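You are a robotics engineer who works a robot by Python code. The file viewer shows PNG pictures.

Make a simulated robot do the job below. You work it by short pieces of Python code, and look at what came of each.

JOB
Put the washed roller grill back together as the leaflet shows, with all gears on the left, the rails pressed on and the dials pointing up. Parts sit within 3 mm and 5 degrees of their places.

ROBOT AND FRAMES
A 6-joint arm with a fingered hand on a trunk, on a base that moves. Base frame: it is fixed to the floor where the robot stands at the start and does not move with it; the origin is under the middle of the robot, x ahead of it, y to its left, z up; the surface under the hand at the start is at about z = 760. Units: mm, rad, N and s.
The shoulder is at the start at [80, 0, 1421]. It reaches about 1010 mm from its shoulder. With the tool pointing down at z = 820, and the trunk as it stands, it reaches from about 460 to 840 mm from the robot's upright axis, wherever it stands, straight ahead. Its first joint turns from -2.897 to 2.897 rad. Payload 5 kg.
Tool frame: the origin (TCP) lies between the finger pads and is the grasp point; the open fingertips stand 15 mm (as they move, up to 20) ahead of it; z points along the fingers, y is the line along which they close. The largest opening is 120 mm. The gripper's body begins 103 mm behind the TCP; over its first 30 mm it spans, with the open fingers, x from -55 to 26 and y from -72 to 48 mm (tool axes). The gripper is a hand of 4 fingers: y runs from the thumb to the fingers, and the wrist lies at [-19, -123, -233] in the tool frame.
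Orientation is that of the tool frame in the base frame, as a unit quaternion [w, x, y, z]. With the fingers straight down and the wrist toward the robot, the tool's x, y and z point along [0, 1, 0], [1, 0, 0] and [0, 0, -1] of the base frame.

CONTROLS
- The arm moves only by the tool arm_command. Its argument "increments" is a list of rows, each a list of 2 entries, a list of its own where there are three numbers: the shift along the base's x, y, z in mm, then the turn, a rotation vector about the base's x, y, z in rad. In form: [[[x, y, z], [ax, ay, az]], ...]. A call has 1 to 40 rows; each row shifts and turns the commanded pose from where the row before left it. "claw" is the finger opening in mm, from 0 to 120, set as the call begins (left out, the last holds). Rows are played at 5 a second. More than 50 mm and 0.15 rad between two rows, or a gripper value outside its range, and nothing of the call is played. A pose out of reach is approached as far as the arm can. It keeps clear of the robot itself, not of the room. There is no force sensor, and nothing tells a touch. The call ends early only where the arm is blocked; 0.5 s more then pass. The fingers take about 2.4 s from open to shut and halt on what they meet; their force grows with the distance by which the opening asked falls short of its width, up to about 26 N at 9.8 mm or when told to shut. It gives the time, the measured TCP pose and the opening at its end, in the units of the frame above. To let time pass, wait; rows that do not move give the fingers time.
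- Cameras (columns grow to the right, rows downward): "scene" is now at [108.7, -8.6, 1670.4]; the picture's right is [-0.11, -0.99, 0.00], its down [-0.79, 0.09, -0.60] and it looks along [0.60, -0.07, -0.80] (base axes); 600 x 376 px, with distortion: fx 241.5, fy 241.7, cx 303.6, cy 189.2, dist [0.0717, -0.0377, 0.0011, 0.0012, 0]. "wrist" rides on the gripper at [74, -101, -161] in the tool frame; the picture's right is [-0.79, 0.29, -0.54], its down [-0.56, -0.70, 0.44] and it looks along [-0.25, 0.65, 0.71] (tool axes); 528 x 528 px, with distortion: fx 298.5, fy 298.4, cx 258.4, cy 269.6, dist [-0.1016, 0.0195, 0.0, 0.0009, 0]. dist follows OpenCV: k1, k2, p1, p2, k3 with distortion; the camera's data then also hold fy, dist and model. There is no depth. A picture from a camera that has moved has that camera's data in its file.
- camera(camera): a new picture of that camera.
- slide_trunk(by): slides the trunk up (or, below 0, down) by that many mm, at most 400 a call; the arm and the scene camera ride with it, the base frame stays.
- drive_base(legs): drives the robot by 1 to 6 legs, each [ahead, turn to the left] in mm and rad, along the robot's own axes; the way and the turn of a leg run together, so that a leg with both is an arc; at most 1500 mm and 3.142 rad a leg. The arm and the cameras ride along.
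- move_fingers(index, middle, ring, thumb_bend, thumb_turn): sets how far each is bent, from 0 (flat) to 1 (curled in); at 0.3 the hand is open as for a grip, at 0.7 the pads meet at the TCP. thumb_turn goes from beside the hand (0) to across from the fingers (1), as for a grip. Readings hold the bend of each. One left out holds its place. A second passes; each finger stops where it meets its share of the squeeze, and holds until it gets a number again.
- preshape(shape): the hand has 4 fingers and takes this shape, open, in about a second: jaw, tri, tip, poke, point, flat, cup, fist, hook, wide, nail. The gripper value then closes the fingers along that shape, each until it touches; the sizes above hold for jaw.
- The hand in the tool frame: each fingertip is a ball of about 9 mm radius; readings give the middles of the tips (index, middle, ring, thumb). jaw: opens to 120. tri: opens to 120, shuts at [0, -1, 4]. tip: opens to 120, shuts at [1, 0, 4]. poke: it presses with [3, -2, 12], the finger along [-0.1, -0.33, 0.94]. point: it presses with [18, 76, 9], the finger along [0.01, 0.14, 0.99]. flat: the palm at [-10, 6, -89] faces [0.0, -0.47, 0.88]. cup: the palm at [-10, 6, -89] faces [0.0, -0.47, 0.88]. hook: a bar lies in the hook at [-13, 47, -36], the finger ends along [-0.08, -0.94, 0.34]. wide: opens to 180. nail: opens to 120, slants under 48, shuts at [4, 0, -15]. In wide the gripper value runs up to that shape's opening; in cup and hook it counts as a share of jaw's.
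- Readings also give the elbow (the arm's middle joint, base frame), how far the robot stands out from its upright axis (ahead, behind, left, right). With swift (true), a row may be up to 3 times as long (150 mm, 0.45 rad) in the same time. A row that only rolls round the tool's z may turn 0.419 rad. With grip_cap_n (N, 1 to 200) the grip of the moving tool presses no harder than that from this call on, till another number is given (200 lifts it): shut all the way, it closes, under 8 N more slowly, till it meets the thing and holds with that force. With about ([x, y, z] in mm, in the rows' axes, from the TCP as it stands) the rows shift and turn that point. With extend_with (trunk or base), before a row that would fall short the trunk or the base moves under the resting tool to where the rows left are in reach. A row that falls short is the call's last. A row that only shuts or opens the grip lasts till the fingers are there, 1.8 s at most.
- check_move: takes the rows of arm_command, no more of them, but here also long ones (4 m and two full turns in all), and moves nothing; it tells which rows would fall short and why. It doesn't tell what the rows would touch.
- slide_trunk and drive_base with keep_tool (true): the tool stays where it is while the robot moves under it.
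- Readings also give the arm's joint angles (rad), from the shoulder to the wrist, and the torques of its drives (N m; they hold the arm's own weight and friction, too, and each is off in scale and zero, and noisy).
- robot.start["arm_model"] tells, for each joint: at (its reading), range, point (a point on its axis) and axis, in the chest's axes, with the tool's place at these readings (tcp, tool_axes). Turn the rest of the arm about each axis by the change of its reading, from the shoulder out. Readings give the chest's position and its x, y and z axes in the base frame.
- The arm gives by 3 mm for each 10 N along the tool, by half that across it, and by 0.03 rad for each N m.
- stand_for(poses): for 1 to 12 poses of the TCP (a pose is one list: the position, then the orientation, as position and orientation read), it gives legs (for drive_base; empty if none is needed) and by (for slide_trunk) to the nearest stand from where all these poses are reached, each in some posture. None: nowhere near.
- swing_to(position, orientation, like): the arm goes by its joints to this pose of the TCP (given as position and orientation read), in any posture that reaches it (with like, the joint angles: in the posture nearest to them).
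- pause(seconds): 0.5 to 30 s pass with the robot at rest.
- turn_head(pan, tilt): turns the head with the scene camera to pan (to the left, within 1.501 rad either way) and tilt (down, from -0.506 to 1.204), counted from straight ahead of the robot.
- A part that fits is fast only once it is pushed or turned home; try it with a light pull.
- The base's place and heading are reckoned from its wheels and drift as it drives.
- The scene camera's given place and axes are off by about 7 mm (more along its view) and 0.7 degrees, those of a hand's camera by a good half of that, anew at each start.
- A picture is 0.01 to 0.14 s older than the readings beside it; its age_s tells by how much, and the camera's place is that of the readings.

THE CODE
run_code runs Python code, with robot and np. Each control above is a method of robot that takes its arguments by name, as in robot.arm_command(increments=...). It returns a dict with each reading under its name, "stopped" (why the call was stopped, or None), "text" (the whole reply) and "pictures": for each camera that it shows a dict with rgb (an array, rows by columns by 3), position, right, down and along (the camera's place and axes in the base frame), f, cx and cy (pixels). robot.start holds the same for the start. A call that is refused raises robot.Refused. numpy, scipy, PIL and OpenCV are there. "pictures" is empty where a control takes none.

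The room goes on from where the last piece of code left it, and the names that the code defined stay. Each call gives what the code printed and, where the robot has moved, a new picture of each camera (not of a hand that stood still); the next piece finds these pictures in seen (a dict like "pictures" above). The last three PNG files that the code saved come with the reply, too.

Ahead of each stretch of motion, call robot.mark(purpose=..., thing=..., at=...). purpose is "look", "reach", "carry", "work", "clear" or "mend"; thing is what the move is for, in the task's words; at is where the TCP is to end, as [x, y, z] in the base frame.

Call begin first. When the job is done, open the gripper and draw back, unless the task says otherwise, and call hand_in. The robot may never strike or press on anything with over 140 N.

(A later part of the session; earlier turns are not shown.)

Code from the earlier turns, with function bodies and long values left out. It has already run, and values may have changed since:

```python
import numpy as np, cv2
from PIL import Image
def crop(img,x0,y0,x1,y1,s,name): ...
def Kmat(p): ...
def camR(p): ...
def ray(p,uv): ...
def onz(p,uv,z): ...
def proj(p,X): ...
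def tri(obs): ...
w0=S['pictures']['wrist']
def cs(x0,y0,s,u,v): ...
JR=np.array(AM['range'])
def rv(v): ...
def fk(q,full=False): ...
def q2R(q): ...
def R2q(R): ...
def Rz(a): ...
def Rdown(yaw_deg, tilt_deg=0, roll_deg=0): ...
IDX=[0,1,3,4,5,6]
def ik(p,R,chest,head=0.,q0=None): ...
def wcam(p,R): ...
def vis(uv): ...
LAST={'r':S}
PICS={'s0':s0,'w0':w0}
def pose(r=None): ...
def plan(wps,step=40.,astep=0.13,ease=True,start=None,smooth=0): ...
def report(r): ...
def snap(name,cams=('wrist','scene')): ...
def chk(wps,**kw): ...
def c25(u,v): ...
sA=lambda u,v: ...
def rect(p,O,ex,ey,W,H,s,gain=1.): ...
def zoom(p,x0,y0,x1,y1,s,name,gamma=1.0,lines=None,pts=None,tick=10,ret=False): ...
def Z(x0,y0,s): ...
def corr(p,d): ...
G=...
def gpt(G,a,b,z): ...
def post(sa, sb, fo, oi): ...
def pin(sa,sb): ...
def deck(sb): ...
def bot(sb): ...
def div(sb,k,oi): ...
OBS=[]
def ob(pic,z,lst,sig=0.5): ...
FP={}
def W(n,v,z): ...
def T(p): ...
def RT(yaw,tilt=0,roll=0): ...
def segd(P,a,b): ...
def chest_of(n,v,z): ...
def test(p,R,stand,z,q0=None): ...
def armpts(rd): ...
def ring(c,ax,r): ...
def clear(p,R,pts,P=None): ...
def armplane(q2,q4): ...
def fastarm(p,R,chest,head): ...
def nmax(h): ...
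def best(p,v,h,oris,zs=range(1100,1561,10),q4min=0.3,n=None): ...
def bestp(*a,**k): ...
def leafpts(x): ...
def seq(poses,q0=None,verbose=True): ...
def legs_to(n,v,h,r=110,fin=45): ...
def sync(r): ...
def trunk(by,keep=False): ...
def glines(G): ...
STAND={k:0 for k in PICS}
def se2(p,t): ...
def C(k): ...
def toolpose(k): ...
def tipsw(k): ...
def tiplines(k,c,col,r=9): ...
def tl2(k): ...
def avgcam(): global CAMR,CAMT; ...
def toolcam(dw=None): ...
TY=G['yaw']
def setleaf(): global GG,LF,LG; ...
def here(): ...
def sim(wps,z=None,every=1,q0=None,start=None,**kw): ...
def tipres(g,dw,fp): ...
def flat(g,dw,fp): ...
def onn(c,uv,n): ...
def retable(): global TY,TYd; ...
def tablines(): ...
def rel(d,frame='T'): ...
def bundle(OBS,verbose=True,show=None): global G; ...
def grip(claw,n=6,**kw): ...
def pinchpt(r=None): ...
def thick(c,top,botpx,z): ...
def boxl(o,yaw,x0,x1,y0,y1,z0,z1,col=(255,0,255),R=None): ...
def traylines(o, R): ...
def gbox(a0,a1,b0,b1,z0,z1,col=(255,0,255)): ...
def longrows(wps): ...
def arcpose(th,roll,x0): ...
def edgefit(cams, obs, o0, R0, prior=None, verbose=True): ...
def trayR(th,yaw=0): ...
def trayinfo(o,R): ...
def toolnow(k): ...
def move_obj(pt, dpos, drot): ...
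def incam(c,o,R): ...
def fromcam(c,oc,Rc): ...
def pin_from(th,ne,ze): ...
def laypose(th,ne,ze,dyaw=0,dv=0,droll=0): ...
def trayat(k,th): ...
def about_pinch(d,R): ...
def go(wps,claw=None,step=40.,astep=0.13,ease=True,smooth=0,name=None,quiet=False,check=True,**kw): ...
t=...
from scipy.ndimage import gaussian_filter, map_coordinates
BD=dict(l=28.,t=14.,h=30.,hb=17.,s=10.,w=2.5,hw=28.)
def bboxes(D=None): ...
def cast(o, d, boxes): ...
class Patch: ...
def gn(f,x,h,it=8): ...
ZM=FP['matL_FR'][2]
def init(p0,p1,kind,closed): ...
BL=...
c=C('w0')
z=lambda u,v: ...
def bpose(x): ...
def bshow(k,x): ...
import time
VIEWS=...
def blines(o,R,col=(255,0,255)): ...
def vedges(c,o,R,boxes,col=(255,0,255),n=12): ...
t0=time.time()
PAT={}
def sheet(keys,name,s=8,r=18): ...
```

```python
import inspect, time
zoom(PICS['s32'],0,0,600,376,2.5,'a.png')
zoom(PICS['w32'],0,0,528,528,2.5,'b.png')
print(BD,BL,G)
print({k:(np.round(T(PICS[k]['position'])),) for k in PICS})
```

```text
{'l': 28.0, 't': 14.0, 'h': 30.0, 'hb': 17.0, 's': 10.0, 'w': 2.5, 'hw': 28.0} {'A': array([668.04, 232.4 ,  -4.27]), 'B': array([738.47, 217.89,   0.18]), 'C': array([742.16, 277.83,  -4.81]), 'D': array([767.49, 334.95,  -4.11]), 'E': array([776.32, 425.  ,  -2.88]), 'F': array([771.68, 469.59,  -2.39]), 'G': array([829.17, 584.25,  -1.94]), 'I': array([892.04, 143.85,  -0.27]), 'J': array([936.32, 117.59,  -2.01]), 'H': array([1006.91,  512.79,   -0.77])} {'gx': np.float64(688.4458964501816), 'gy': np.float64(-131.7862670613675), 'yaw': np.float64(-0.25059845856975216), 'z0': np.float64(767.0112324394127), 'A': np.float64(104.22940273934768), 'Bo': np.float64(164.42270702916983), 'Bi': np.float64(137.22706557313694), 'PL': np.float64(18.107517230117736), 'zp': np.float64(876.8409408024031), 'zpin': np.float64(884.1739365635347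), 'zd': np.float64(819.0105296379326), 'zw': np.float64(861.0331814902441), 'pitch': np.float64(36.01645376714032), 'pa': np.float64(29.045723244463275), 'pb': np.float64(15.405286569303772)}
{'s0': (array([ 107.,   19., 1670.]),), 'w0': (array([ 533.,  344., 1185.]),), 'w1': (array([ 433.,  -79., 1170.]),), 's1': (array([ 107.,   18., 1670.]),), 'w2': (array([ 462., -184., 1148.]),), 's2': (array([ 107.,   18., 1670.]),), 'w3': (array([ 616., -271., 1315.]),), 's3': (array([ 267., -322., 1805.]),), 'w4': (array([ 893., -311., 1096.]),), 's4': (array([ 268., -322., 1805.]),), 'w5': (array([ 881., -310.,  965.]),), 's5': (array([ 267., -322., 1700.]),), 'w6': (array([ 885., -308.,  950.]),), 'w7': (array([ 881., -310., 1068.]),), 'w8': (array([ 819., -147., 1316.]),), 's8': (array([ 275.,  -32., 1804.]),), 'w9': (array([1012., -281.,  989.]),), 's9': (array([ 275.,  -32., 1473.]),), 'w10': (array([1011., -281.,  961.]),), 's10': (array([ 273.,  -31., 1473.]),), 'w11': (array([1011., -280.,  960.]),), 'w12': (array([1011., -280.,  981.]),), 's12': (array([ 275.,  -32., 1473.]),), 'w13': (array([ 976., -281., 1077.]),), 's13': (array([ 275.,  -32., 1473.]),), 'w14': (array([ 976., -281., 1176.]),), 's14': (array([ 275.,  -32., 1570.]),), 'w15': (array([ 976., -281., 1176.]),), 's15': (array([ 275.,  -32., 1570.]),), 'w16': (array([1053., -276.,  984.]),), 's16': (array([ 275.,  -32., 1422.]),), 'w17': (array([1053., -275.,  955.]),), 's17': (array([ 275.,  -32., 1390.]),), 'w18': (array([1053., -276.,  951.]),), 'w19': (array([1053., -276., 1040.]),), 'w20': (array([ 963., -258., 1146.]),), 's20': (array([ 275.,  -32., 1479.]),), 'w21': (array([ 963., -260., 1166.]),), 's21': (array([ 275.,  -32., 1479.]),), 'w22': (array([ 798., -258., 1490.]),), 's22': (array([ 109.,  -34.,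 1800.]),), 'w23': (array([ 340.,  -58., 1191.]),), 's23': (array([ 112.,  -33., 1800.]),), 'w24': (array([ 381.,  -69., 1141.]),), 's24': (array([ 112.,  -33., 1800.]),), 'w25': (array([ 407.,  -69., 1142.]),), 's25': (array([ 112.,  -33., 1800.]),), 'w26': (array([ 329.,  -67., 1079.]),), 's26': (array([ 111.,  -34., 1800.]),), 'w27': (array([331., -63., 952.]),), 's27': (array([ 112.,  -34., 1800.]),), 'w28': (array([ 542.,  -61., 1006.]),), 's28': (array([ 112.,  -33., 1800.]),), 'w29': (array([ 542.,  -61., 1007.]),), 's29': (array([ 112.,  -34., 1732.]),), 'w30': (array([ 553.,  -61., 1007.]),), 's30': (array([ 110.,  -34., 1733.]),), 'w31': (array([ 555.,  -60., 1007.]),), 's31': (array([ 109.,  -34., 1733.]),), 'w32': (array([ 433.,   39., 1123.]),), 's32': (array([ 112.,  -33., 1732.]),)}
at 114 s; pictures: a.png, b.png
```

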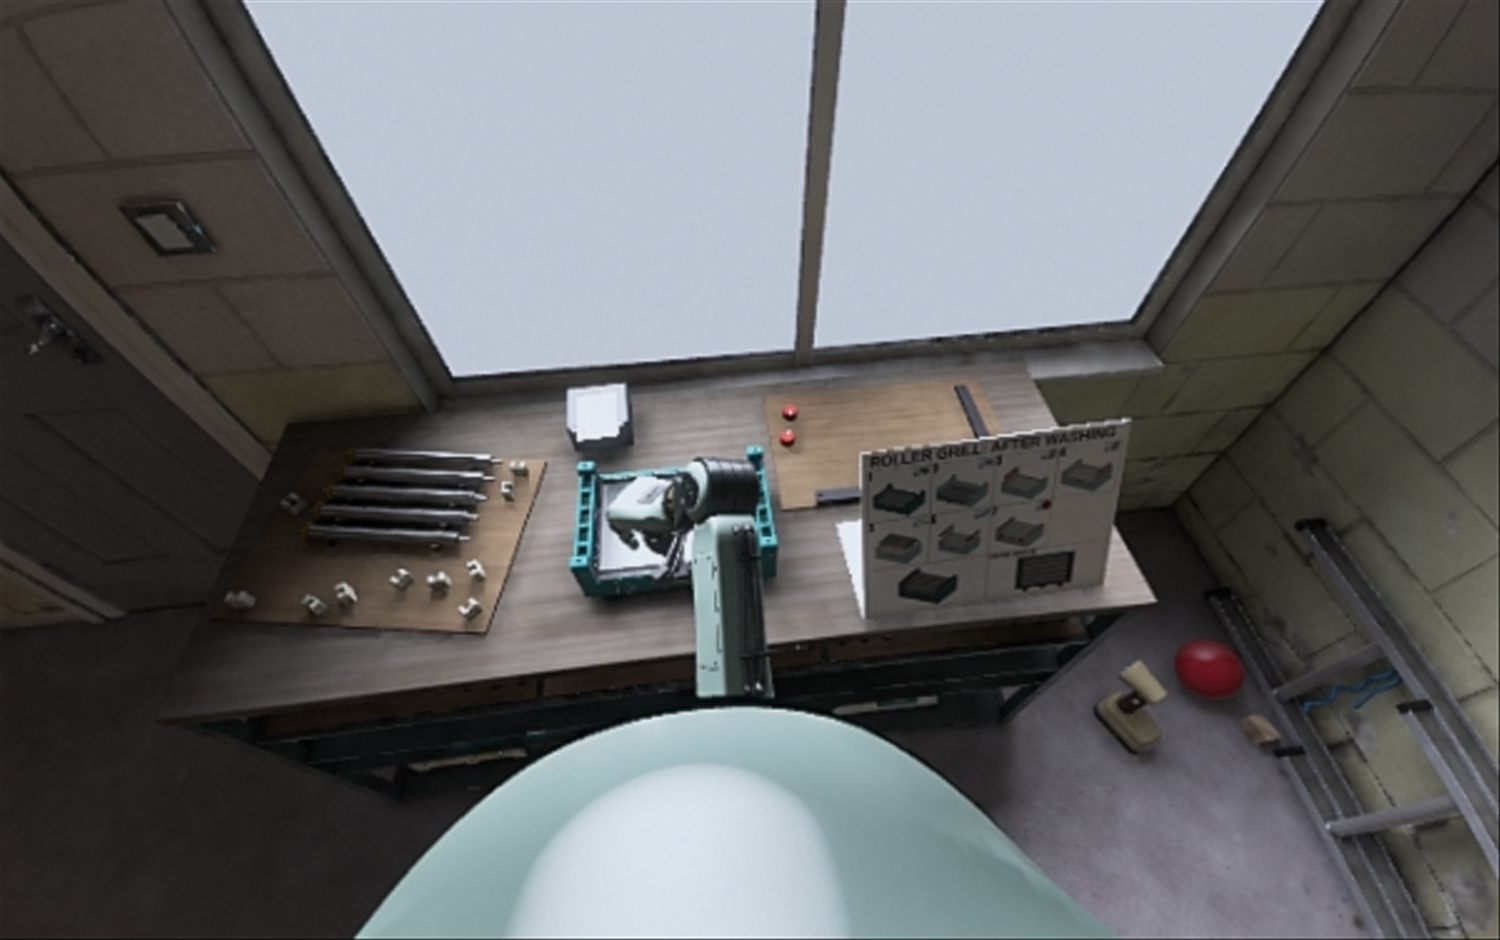

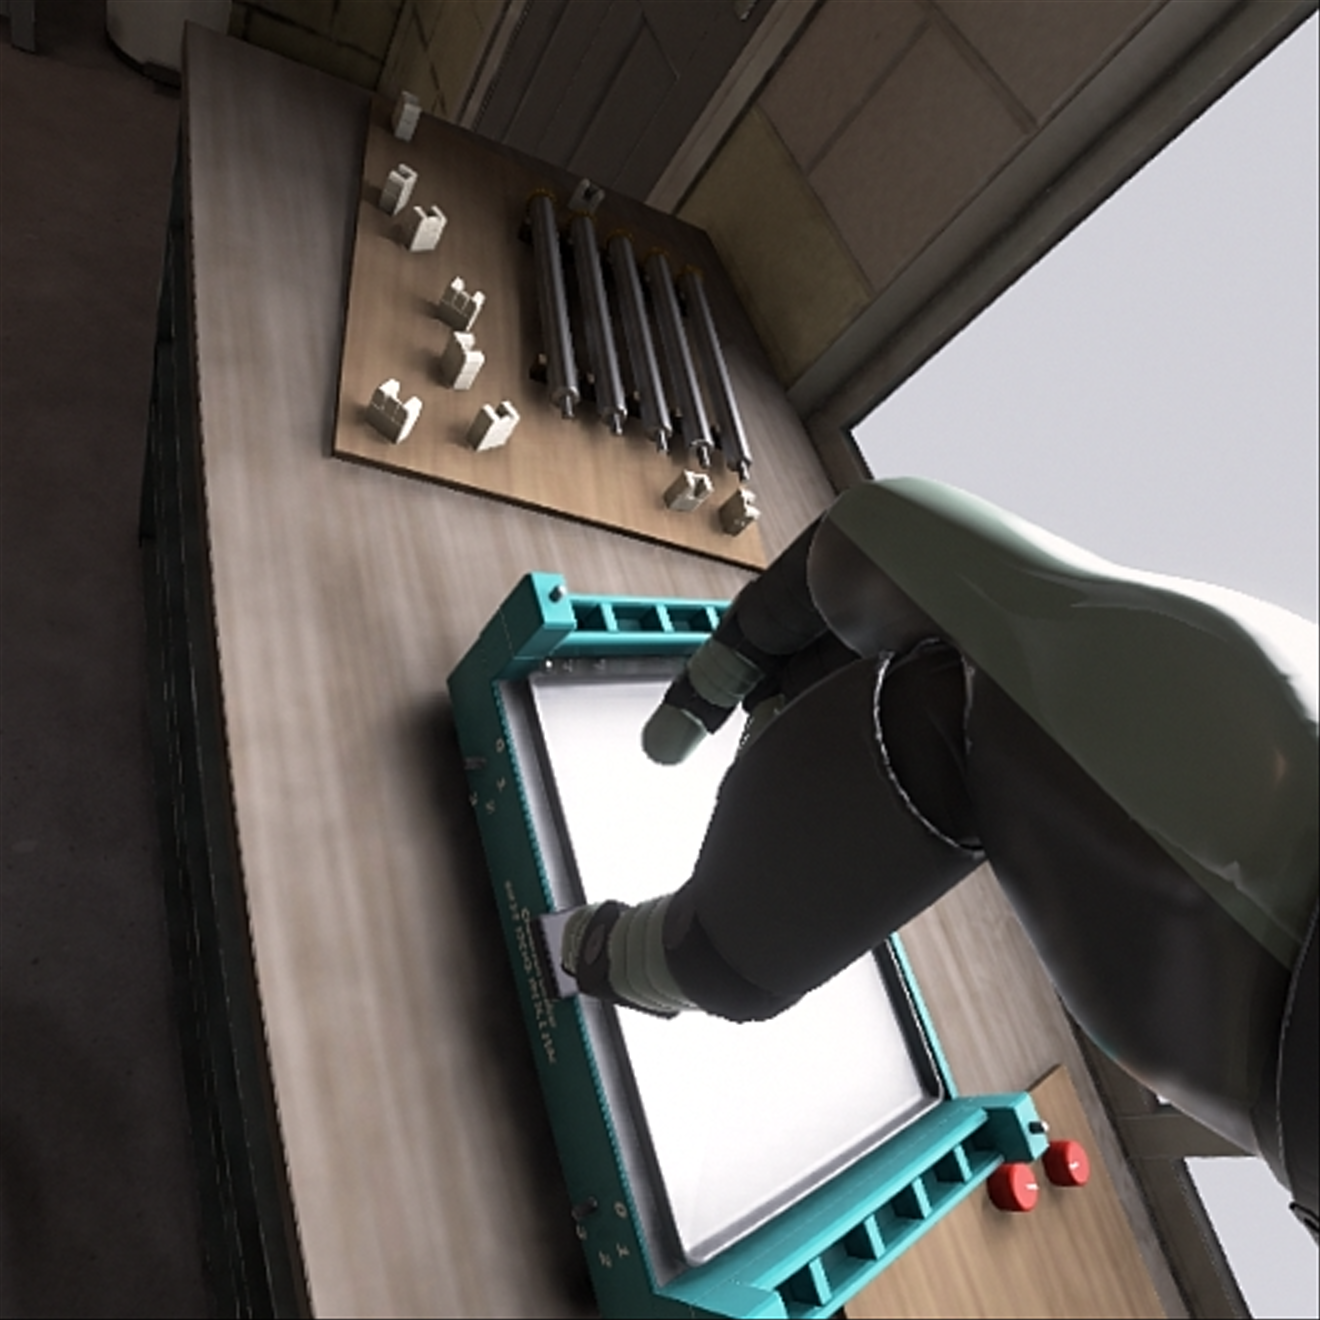

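```python
c=C('w32')
zoom(c,170,220,290,340,10,'a.png',0.7,lines=glines(G))
zoom(c,230,410,420,528,7,'b.png',0.7,lines=glines(G))
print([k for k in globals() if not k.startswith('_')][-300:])
```

```text
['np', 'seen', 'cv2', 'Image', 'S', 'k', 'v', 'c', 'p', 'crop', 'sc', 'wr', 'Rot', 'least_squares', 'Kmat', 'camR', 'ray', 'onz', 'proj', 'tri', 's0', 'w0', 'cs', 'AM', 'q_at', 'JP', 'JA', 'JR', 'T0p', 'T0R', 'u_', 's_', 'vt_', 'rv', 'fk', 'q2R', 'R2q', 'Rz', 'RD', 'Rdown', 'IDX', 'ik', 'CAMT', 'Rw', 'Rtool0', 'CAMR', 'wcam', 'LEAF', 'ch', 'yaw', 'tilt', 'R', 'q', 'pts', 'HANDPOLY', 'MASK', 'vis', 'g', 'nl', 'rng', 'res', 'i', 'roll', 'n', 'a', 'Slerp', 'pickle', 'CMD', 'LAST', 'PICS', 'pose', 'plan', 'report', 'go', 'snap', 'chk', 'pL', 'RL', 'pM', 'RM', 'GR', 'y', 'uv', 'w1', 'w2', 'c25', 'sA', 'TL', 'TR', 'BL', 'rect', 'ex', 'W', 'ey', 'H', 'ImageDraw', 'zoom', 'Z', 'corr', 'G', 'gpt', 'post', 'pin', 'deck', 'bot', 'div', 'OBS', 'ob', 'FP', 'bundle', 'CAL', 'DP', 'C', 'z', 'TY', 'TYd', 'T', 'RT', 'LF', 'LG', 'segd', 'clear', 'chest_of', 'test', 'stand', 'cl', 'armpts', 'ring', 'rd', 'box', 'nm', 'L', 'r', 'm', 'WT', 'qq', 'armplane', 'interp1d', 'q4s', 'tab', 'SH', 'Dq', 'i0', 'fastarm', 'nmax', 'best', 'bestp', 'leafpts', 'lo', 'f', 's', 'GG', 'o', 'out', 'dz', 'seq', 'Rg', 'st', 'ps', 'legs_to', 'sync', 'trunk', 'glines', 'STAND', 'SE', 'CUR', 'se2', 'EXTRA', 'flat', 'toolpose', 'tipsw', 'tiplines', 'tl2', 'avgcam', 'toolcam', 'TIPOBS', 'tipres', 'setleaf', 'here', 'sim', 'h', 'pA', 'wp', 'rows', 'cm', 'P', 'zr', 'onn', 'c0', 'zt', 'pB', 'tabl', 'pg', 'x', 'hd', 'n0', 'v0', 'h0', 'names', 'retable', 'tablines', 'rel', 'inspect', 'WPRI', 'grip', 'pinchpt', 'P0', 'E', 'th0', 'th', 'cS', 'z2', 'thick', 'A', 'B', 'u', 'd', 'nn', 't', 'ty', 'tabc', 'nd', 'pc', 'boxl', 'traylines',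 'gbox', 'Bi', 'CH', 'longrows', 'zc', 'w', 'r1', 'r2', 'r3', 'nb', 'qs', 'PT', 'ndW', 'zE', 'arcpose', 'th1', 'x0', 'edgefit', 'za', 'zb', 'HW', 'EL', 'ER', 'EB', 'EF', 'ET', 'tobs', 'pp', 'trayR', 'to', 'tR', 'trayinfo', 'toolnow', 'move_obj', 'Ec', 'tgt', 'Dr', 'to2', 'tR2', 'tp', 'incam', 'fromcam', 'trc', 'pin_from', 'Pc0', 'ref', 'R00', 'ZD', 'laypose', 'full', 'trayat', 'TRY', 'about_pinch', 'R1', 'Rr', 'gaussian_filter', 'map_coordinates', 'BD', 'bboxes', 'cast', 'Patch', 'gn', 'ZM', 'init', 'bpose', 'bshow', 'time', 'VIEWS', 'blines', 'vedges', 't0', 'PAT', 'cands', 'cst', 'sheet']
at 114 s; pictures: a.png, b.png
```

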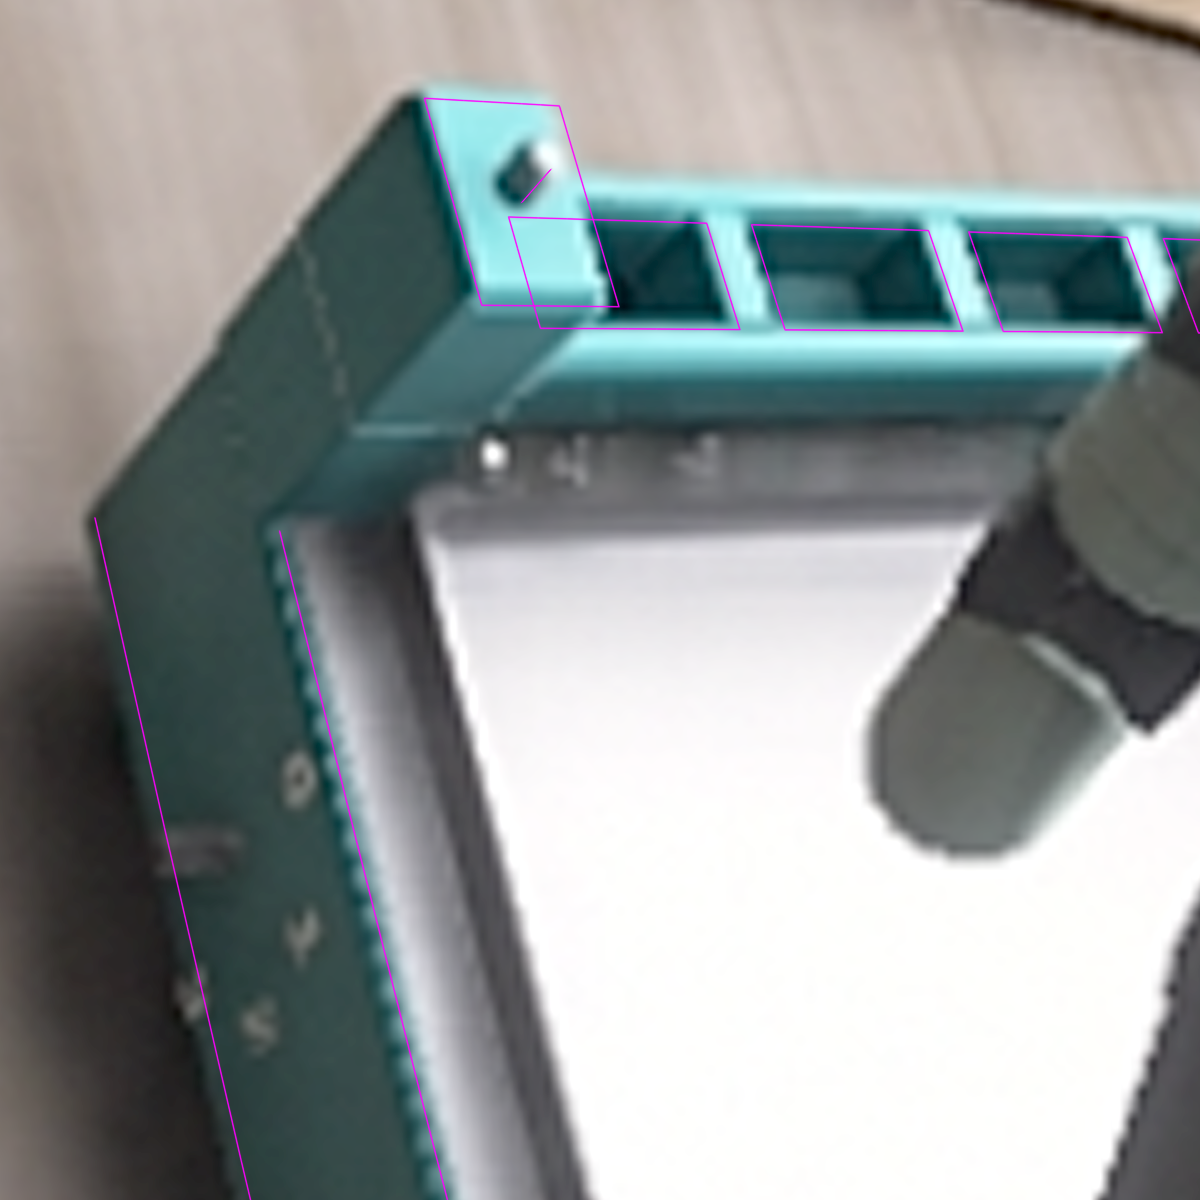

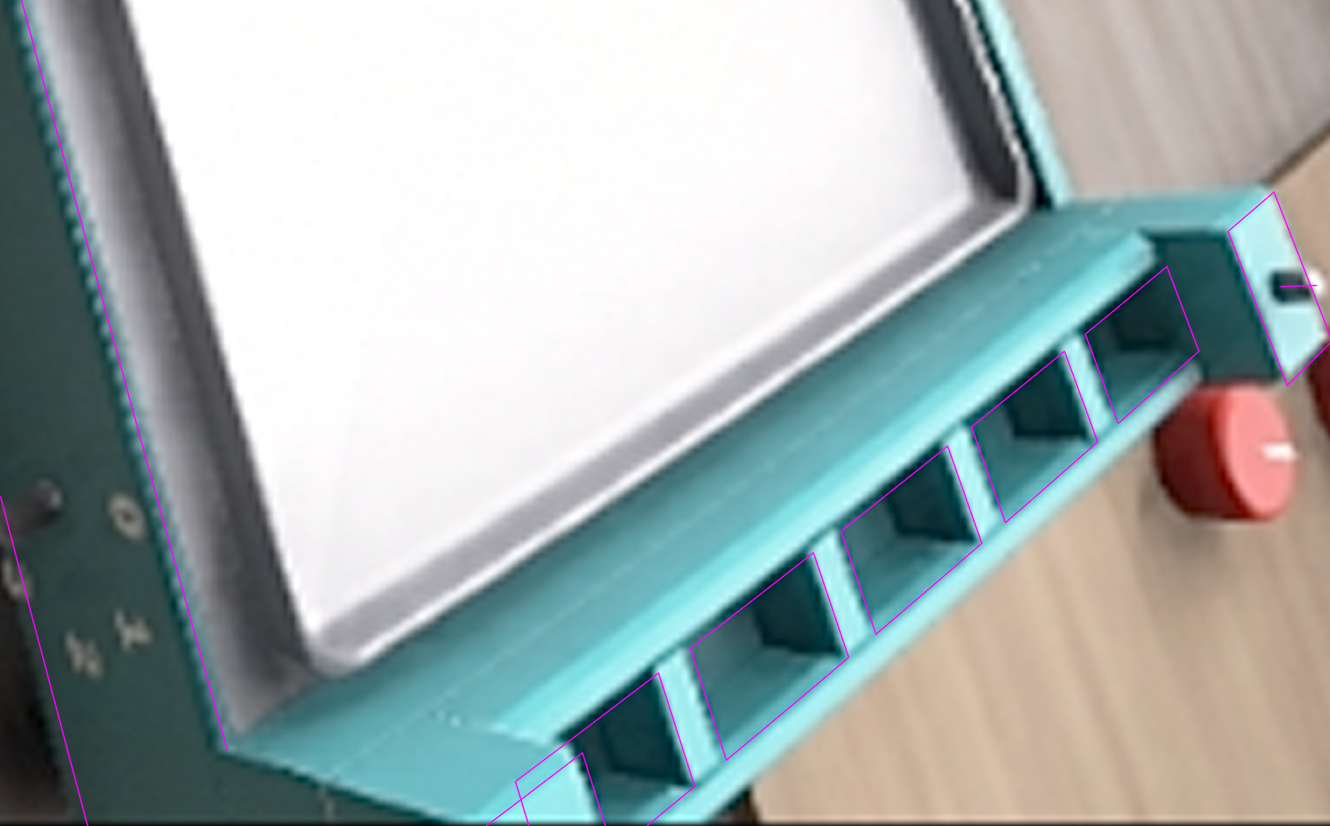

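```python
z=Z(170,220,10)
ob('w32',z,[(post(-1,1,'e','o'),(418,88)),(post(-1,1,'e','i'),(473,297)),(post(-1,1,'m','i'),(603,298)),(post(-1,1,'m','o'),(548,95)),(pin(-1,1),(545,155)),(bot(1),(88,518)),(deck(1),(268,522)),
 (div(1,1,'i'),(732,322)),(div(1,1,'o'),(699,215)),(div(1,2,'i'),(955,325)),(div(1,2,'o'),(921,222)),(div(1,3,'i'),(1153,328)),(div(1,3,'o'),(1120,229))])
z2=Z(230,410,7)
ob('w32',z2,[(deck(-1),(228,745)),(post(1,-1,'e','i'),(1267,188)),(post(1,-1,'m','i'),(1226,230)),(post(1,-1,'m','o'),(1287,381)),(pin(1,-1),(1315,283)),
 (div(-1,1,'i'),(658,674)),(div(-1,1,'o'),(694,785)),(div(-1,2,'i'),(813,553)),(div(-1,2,'o'),(848,657)),(div(-1,3,'i'),(947,447)),(div(-1,3,'o'),(981,541)),(div(-1,4,'i'),(1063,350)),(div(-1,4,'o'),(1096,440))])
bundle(OBS,show=['zzz'])
def toG(p): 
    return (np.array(p,float)-[G['gx'],G['gy'],0])@Rz(G['yaw'])
c=C('w32')
for uv in [z2(400,645),z2(1000,232),z2(1032,160),z2(965,10),z2(305,635),z2(130,10),z(600,492),z(900,485),z(420,520),z(590,1180)]:
    print(toG(onz(c,uv,832)[0]))
```

```text
cost 88.0 {'gx': 688.1, 'gy': -131.3, 'yaw': -0.2502, 'z0': 766.9, 'A': 104.1, 'Bo': 164.5, 'Bi': 137.3, 'PL': 17.9, 'zp': 876.9, 'zpin': 884.4, 'zd': 819.2, 'zw': 861.3, 'pitch': 36.0, 'pa': 29.0, 'pb': 15.3}
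sd [1.17 0.76 0.   1.5  0.29 0.38 0.33 0.26 1.28 1.29 1.42 1.3  0.16 0.5  0.23]
dw [ 0.29 -1.16 -8.34] [-0.27 -0.18  0.44] sd [0.46 0.49 1.21] [0.09 0.09 0.11]
ds [3.86 0.06 0.43] [-0.35  0.28  0.61]
SE {0: (array([ 4.01, -1.73]), np.float64(-0.64)), 1: (array([ 0.74, -4.31]), np.float64(0.51)), 2: (array([ 0.95, -0.74]), np.float64(0.04)), 3: (array([0., 0.]), np.float64(0.0))}
s0 0.27 1.1@25 | s3 0.36 1.0@3 | s8 0.32 0.8@4 | w0 0.55 1.8@25 | w1 0.37 1.0@36 | w2 0.34 0.5@2 | w22 0.09 0.2@6 | w23 0.23 0.3@0 | w24 0.31 0.5@0 | w3 0.27 0.7@12 | w32 0.26 0.8@13 | w4 0.22 0.5@5 | w5 0.16 0.3@0 | w8 0.21 0.5@2
[ -78.54 -132.97  832.  ]
[  80.01 -133.61  832.  ]
[  96.83 -126.1   832.  ]
[ 93.6  -95.02 832.  ]
[ -93.55 -124.61  832.  ]
[-92.86 -35.02 832.  ]
[-63.51 134.16 832.  ]
[-14.23 133.7  832.  ]
[-90.8  131.14 832.  ]
[-91.87  46.88 832.  ]
at 114 s; pictures: none, as the robot has not moved
```

```python
zoom(PICS['w2'],0,0,528,528,2.5,'a.png',0.8)
zoom(PICS['w0'],0,0,528,528,2.5,'b.png',0.8)
```

```text
at 114 s; pictures: a.png, b.png
```

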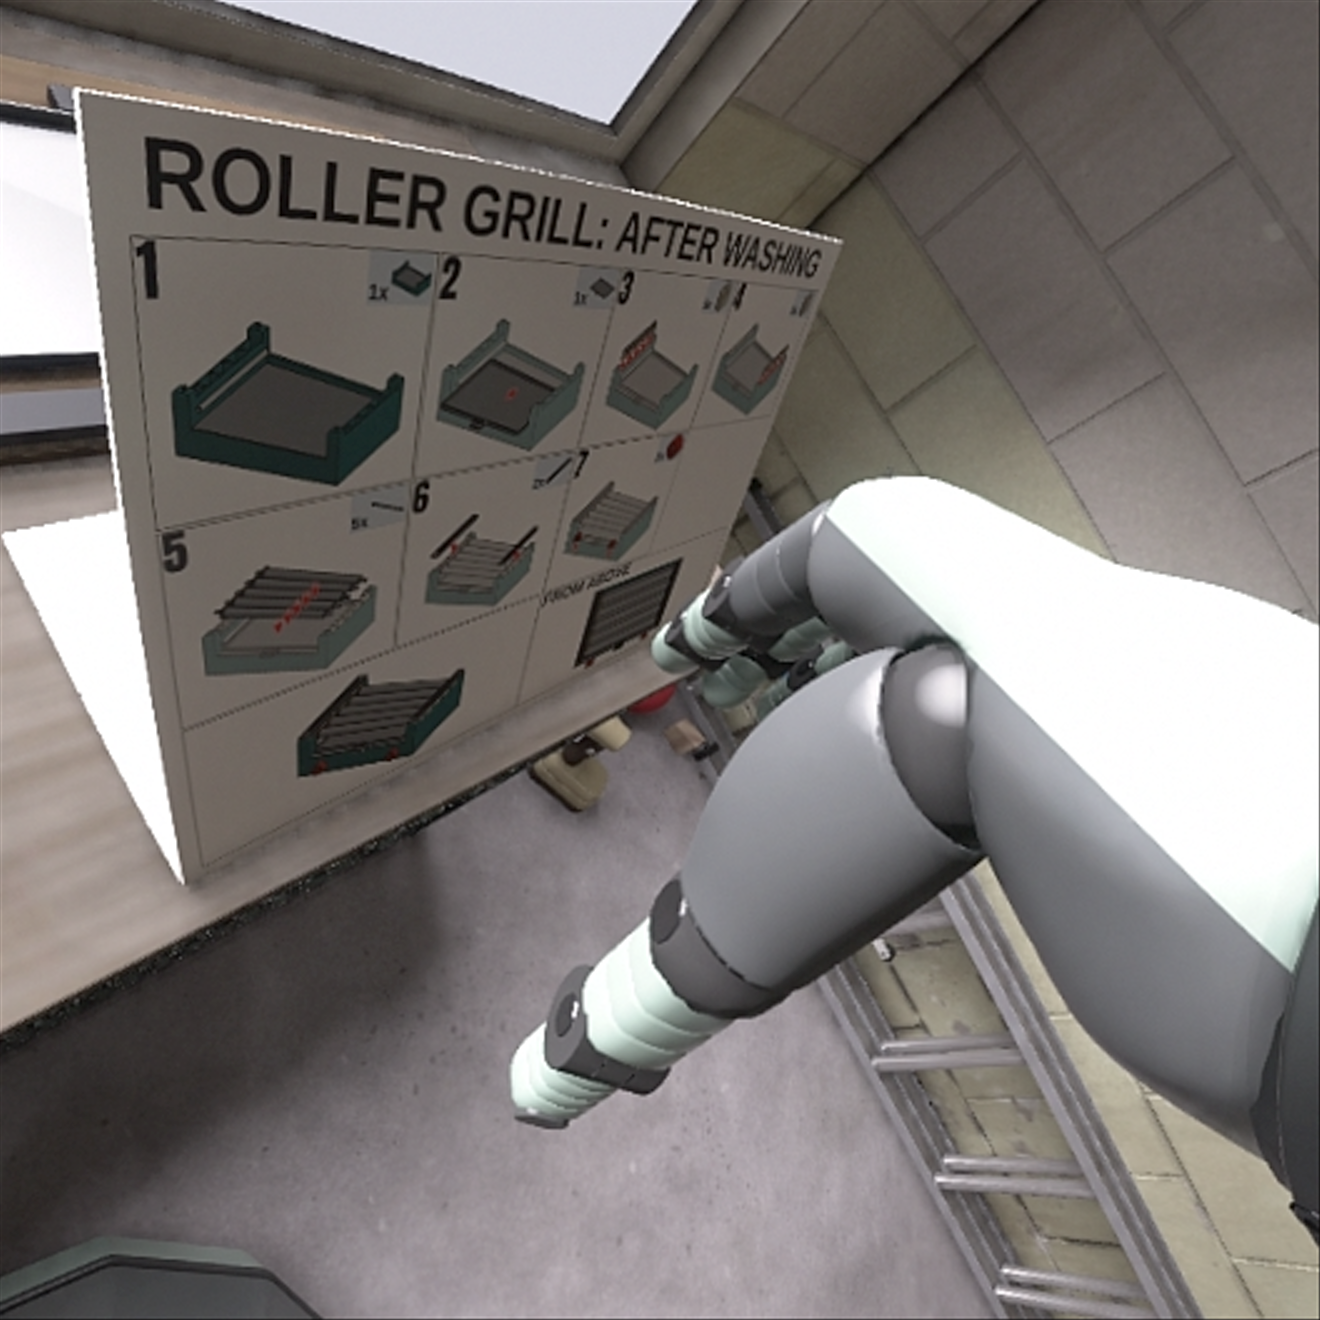

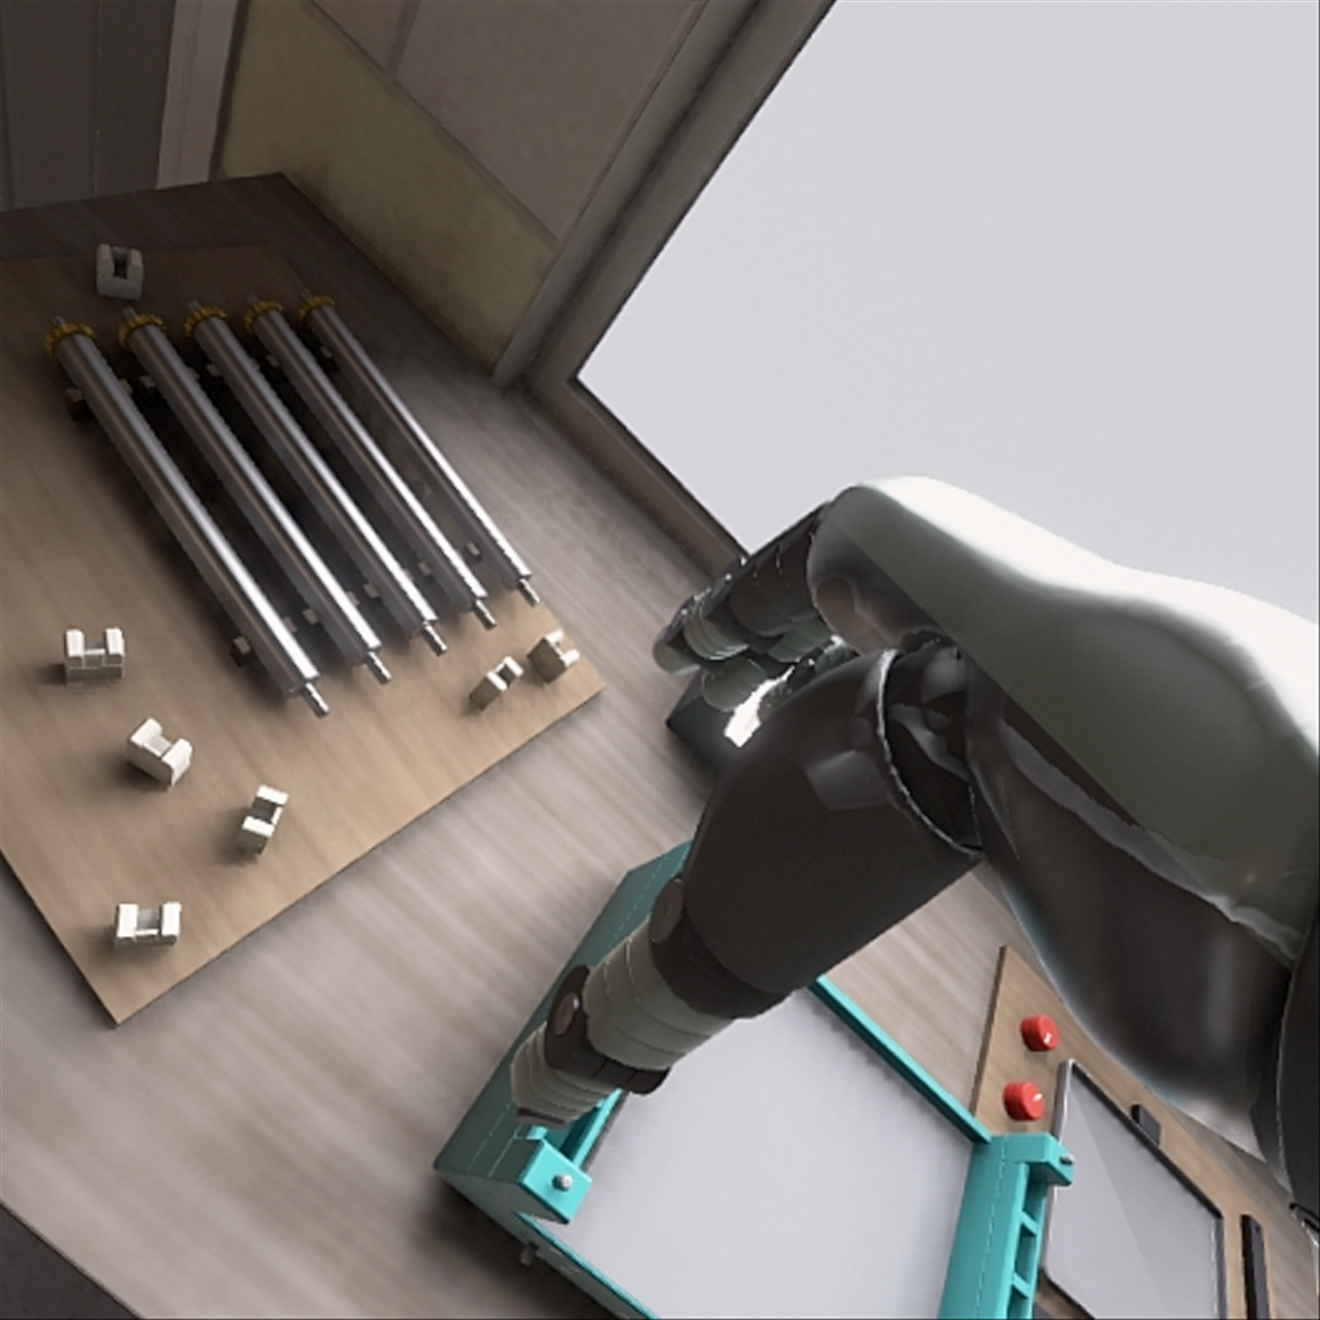

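```python
retable(); print(JR, LAST['r']['joint angles'], T(LAST['r']['chest position']), LAST['r']['robot x, y, heading'])
BT={'A':(589.5,390.8,-140),'B':(661,394,-65),'C':(650,453,-171),'D':(660,515,-131),'E':(647,604,-61),'F':(631,646,-32),'G':(658,772,-7),'H':(848,746,60),'I':(828.5,360.6,89),'J':(878,346,169)}
def reach(n,v,z,yaw,ch,hd,tilt=0,roll=0,q0=None):
    q,e,pts=ik(W(n,v,z),RT(yaw,tilt,roll),ch,hd,q0); return q,e,pts
for (bn,bv,hd,cz) in [(160,350,0,1482),(160,350,0,1400),(100,350,0,1482)]:
    ch=W(bn,bv,cz)+Rz(TY+np.radians(hd))@(T(LAST['r']['chest position'])*[1,1,0]-T([*LAST['r']['robot x, y, heading'][:2],0]))
    print('stand',bn,bv,hd,cz,T(ch))
    for k,(n,v,h_) in BT.items():
        s=''
        for yy in (h_,h_+180):
            yy=(yy+180)%360-180
            q0=np.array(LAST['r']['joint angles'])
            for a in np.linspace(0,1,5): q0,e,pts=reach(n,v,793,50+(yy-50)*a,ch,TY+np.radians(hd),q0=q0)
            s+='  yaw %4d e %4.0f q %s'%(yy,e,q0[IDX].round(2))
        print(k,s)
    for v in (194,-108):
      for n in (628,772):
        s=''
        for yy in (90,-90):
            q0=np.array(LAST['r']['joint angles'])
            for a in np.linspace(0,1,5): q0,e,pts=reach(n,v,880,50+(yy-50)*a,ch,TY+np.radians(hd),q0=q0)
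            s+='  yaw %4d e %4.0f q %s cl %.0f'%(yy,e,q0[IDX].round(2),clear(W(n,v,880),RT(yy),pts).min())
        print(n,v,s)
```

```text
TY -14.332943303368278 grill [699.21  43.13   0.  ] chest [   2.72  -24.39 1482.2 ]
[[-2.86  2.86]
 [-1.15  2.16]
 [ 0.    0.  ]
 [ 0.24  2.57]
 [-2.86  2.86]
 [-2.01  2.01]
 [-3.    3.  ]] [0.033, 0.11, 0.0, 1.908, 0.492, -1.58, -0.789] [   2.72  -24.39 1482.2 ] [0.4, -22.1, -0.249]
stand 160 350 0 1482 [ 156.86  346.93 1482.  ]
A   yaw -140 e   22 q [-0.3   0.21  1.23 -0.27 -2.01  2.7 ]  yaw   40 e    0 q [ 0.18 -0.25  1.78  0.53 -1.14 -1.01]
B   yaw  -65 e    0 q [-0.4   0.02  1.52 -0.65 -1.52  1.56]  yaw  115 e    0 q [ 0.11  0.32  1.12  0.55 -1.78 -2.1 ]
C   yaw -171 e   62 q [-0.19  0.5   0.83  0.04 -1.98  3.  ]  yaw    9 e    0 q [-0.23 -0.18  1.72 -0.05 -0.9   0.09]
D   yaw -131 e    0 q [-0.51  0.54  0.76 -0.22 -1.91  2.79]  yaw   49 e    0 q [-0.17 -0.04  1.58  0.45 -1.06 -0.81]
E   yaw  -61 e    0 q [-0.82  0.29  1.16 -0.61 -1.66  1.89]  yaw  119 e    0 q [-0.32  0.37  1.05  0.63 -1.56 -1.81]
F   yaw  -32 e    0 q [-0.89  0.18  1.32 -0.65 -1.44  1.52]  yaw  148 e    0 q [-0.46  0.57  0.71  0.54 -1.65 -2.19]
G   yaw   -7 e    0 q [-0.96  0.38  1.04 -0.62 -1.15  1.26]  yaw  173 e   61 q [-0.67  0.87  0.24  0.44 -1.47 -2.47]
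H   yaw   60 e   26 q [-0.47  0.83  0.24  0.62 -0.56 -1.02]  yaw -120 e  152 q [-0.66  0.94  0.24 -0.22 -1.47  2.77]
I   yaw   89 e   14 q [ 0.18  0.82  0.24  0.67 -1.23 -2.01]  yaw  -91 e    0 q [-0.23  0.71  0.44 -0.64 -1.38  2.02]
J   yaw  169 e  106 q [ 0.01  0.91  0.24  0.11 -1.56 -2.99]  yaw  -11 e    0 q [-0.01  0.38  1.03 -0.17 -0.78  0.28]
628 194   yaw   90 e    8 q [ 0.59  0.28  1.42  0.59 -2.01 -1.98] cl 284  yaw  -90 e    0 q [ 0.08 -0.01  1.81 -0.65 -1.7   1.37] cl 410
772 194   yaw   90 e    0 q [ 0.46  0.68  0.78  0.58 -1.75 -2.01] cl 312  yaw  -90 e    0 q [ 0.06  0.35  1.34 -0.65 -1.63  1.45] cl 424
628 -108   yaw   90 e   36 q [ 0.95  0.98  0.24  0.36 -1.68 -2.57] cl 49  yaw  -90 e    0 q [ 0.73  0.3   1.41 -0.49 -1.28  0.88] cl 109
772 -108   yaw   90 e   99 q [ 0.8   1.02  0.24  0.43 -1.53 -2.44] cl 37  yaw  -90 e    0 q [ 0.57  0.65  0.83 -0.58 -1.16  1.15] cl 146
stand 160 350 0 1400 [ 156.86  346.93 1400.  ]
A   yaw -140 e   89 q [-0.29  0.11  1.49 -0.31 -2.01  2.62]  yaw   40 e    0 q [ 0.18 -0.25  2.03  0.5  -1.35 -0.89]
B   yaw  -65 e    0 q [-0.4   0.01  1.76 -0.65 -1.72  1.42]  yaw  115 e    0 q [ 0.11  0.29  1.4   0.6  -2.   -1.95]
C   yaw -171 e   87 q [-0.2   0.7   0.57  0.03 -2.01  3.  ]  yaw    9 e    0 q [-0.23 -0.19  1.97 -0.05 -1.14  0.07]
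D   yaw -131 e   46 q [-0.51  0.64  0.73 -0.23 -2.01  2.77]  yaw   49 e    0 q [-0.17 -0.04  1.82  0.41 -1.28 -0.7 ]
E   yaw  -61 e    0 q [-0.82  0.27  1.44 -0.64 -1.87  1.74]  yaw  119 e    0 q [-0.32  0.33  1.34  0.65 -1.77 -1.66]
F   yaw  -32 e    0 q [-0.89  0.16  1.58 -0.64 -1.64  1.37]  yaw  148 e    0 q [-0.46  0.49  1.09  0.57 -1.91 -2.02]
G   yaw   -7 e    0 q [-0.96  0.34  1.33 -0.57 -1.37  1.11]  yaw  173 e   28 q [-0.67  0.96  0.24  0.44 -1.62 -2.42]
H   yaw   60 e    0 q [-0.46  0.76  0.62  0.45 -0.86 -0.79]  yaw -120 e  123 q [-0.66  1.03  0.24 -0.23 -1.61  2.76]
I   yaw   89 e    0 q [ 0.18  0.68  0.76  0.64 -1.56 -1.78]  yaw  -91 e    0 q [-0.23  0.57  0.96 -0.63 -1.69  1.8 ]
J   yaw  169 e   76 q [ 0.01  1.    0.24  0.11 -1.71 -2.97]  yaw  -11 e    0 q [-0.01  0.35  1.32 -0.14 -1.04  0.23]
628 194   yaw   90 e   63 q [ 0.57  0.26  1.61  0.65 -2.01 -1.85] cl 294  yaw  -90 e    0 q [ 0.08  0.03  2.   -0.68 -1.89  1.22] cl 410
772 194   yaw   90 e    0 q [ 0.46  0.65  1.07  0.62 -1.97 -1.86] cl 312  yaw  -90 e    0 q [ 0.06  0.37  1.54 -0.67 -1.81  1.31] cl 424
628 -108   yaw   90 e   10 q [ 0.95  1.08  0.24  0.37 -1.83 -2.52] cl 29  yaw  -90 e    0 q [ 0.73  0.33  1.61 -0.47 -1.48  0.77] cl 109
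772 -108   yaw   90 e   75 q [ 0.81  1.12  0.24  0.43 -1.67 -2.39] cl 37  yaw  -90 e    0 q [ 0.57  0.63  1.11 -0.54 -1.38  1.  ] cl 146
stand 100 350 0 1482 [  96.86  346.93 1482.  ]
A   yaw -140 e    0 q [-0.27  0.37  1.05 -0.28 -2.    2.67]  yaw   40 e    0 q [ 0.15 -0.1   1.65  0.52 -1.14 -0.97]
B   yaw  -65 e    0 q [-0.35  0.16  1.34 -0.65 -1.47  1.54]  yaw  115 e    0 q [ 0.1   0.52  0.79  0.55 -1.67 -2.15]
C   yaw -171 e   54 q [-0.18  0.82  0.24  0.05 -1.69  3.  ]  yaw    9 e    0 q [-0.19 -0.04  1.58 -0.02 -0.9   0.04]
D   yaw -131 e   10 q [-0.46  0.82  0.24 -0.23 -1.64  2.8 ]  yaw   49 e    0 q [-0.15  0.11  1.41  0.47 -1.05 -0.84]
E   yaw  -61 e    0 q [-0.73  0.43  0.96 -0.63 -1.56  1.86]  yaw  119 e    0 q [-0.28  0.58  0.69  0.63 -1.46 -1.93]
F   yaw  -32 e    0 q [-0.8   0.29  1.17 -0.65 -1.35  1.47]  yaw  148 e   15 q [-0.42  0.83  0.24  0.52 -1.45 -2.33]
G   yaw   -7 e    0 q [-0.87  0.51  0.83 -0.63 -1.03  1.24]  yaw  173 e   91 q [-0.62  0.9   0.24  0.41 -1.45 -2.51]
H   yaw   60 e   66 q [-0.44  0.85  0.24  0.62 -0.54 -1.04]  yaw -120 e  185 q [-0.62  0.96  0.24 -0.25 -1.41  2.73]
I   yaw   89 e   52 q [ 0.15  0.86  0.24  0.67 -1.17 -1.99]  yaw  -91 e   34 q [-0.2   0.84  0.24 -0.65 -1.24  2.05]
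J   yaw  169 e  146 q [ 0.01  0.94  0.24  0.11 -1.51 -3.  ]  yaw  -11 e    0 q [-0.01  0.62  0.62 -0.21 -0.61  0.33]
628 194   yaw   90 e    0 q [ 0.53  0.43  1.22  0.59 -1.94 -1.97] cl 283  yaw  -90 e    0 q [ 0.07  0.13  1.64 -0.65 -1.69  1.4 ] cl 410
772 194   yaw   90 e   13 q [ 0.42  0.96  0.24  0.58 -1.48 -2.13] cl 315  yaw  -90 e    0 q [ 0.05  0.52  1.06 -0.65 -1.55  1.52] cl 424
628 -108   yaw   90 e   61 q [ 0.89  1.    0.24  0.39 -1.62 -2.51] cl 49  yaw  -90 e    0 q [ 0.66  0.42  1.22 -0.53 -1.26  0.98] cl 109
772 -108   yaw   90 e  128 q [ 0.75  1.04  0.24  0.45 -1.46 -2.4 ] cl 37  yaw  -90 e    8 q [ 0.52  0.95  0.24 -0.69 -0.94  1.39] cl 146
at 114 s; pictures: none, as the robot has not moved
```

```python
c=C('s32')
for uv in [(0,628),(125,612),(0,700),(0,930),(300,900),(160,720),(400,800)]:
    print(uv,T(onz(c,np.array(uv)/2.5,0)[0]))
c=C('w32')
for uv in [(110,40),(140,80),(180,85),(30,45),(0,10),(80,20)]:
    print(uv,T(onz(c,np.array(uv)/2.5,0)[0]))
zoom(PICS['s0'],0,0,600,376,2.5,'a.png',0.6)
zoom(PICS['s8'],0,0,600,376,2.5,'b.png',0.6)
```

```text
(0, 628) [1096.44 2127.11    0.  ]
(125, 612) [1108.31 1754.79    0.  ]
(0, 700) [ 868.42 2005.41    0.  ]
(0, 930) [ 279.05 1753.01    0.  ]
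(300, 900) [ 306.4  1007.56    0.  ]
(160, 720) [ 766.94 1509.79    0.  ]
(400, 800) [488.64 827.2    0.  ]
(110, 40) [ 425.74 2253.63    0.  ]
(140, 80) [ 488.2  2125.93    0.  ]
(180, 85) [ 572.19 2162.14    0.  ]
(30, 45) [ 280.51 2116.72    0.  ]
(0, 10) [ 224.33 2210.69    0.  ]
(80, 20) [ 365.57 2293.25    0.  ]
at 114 s; pictures: a.png, b.png
```

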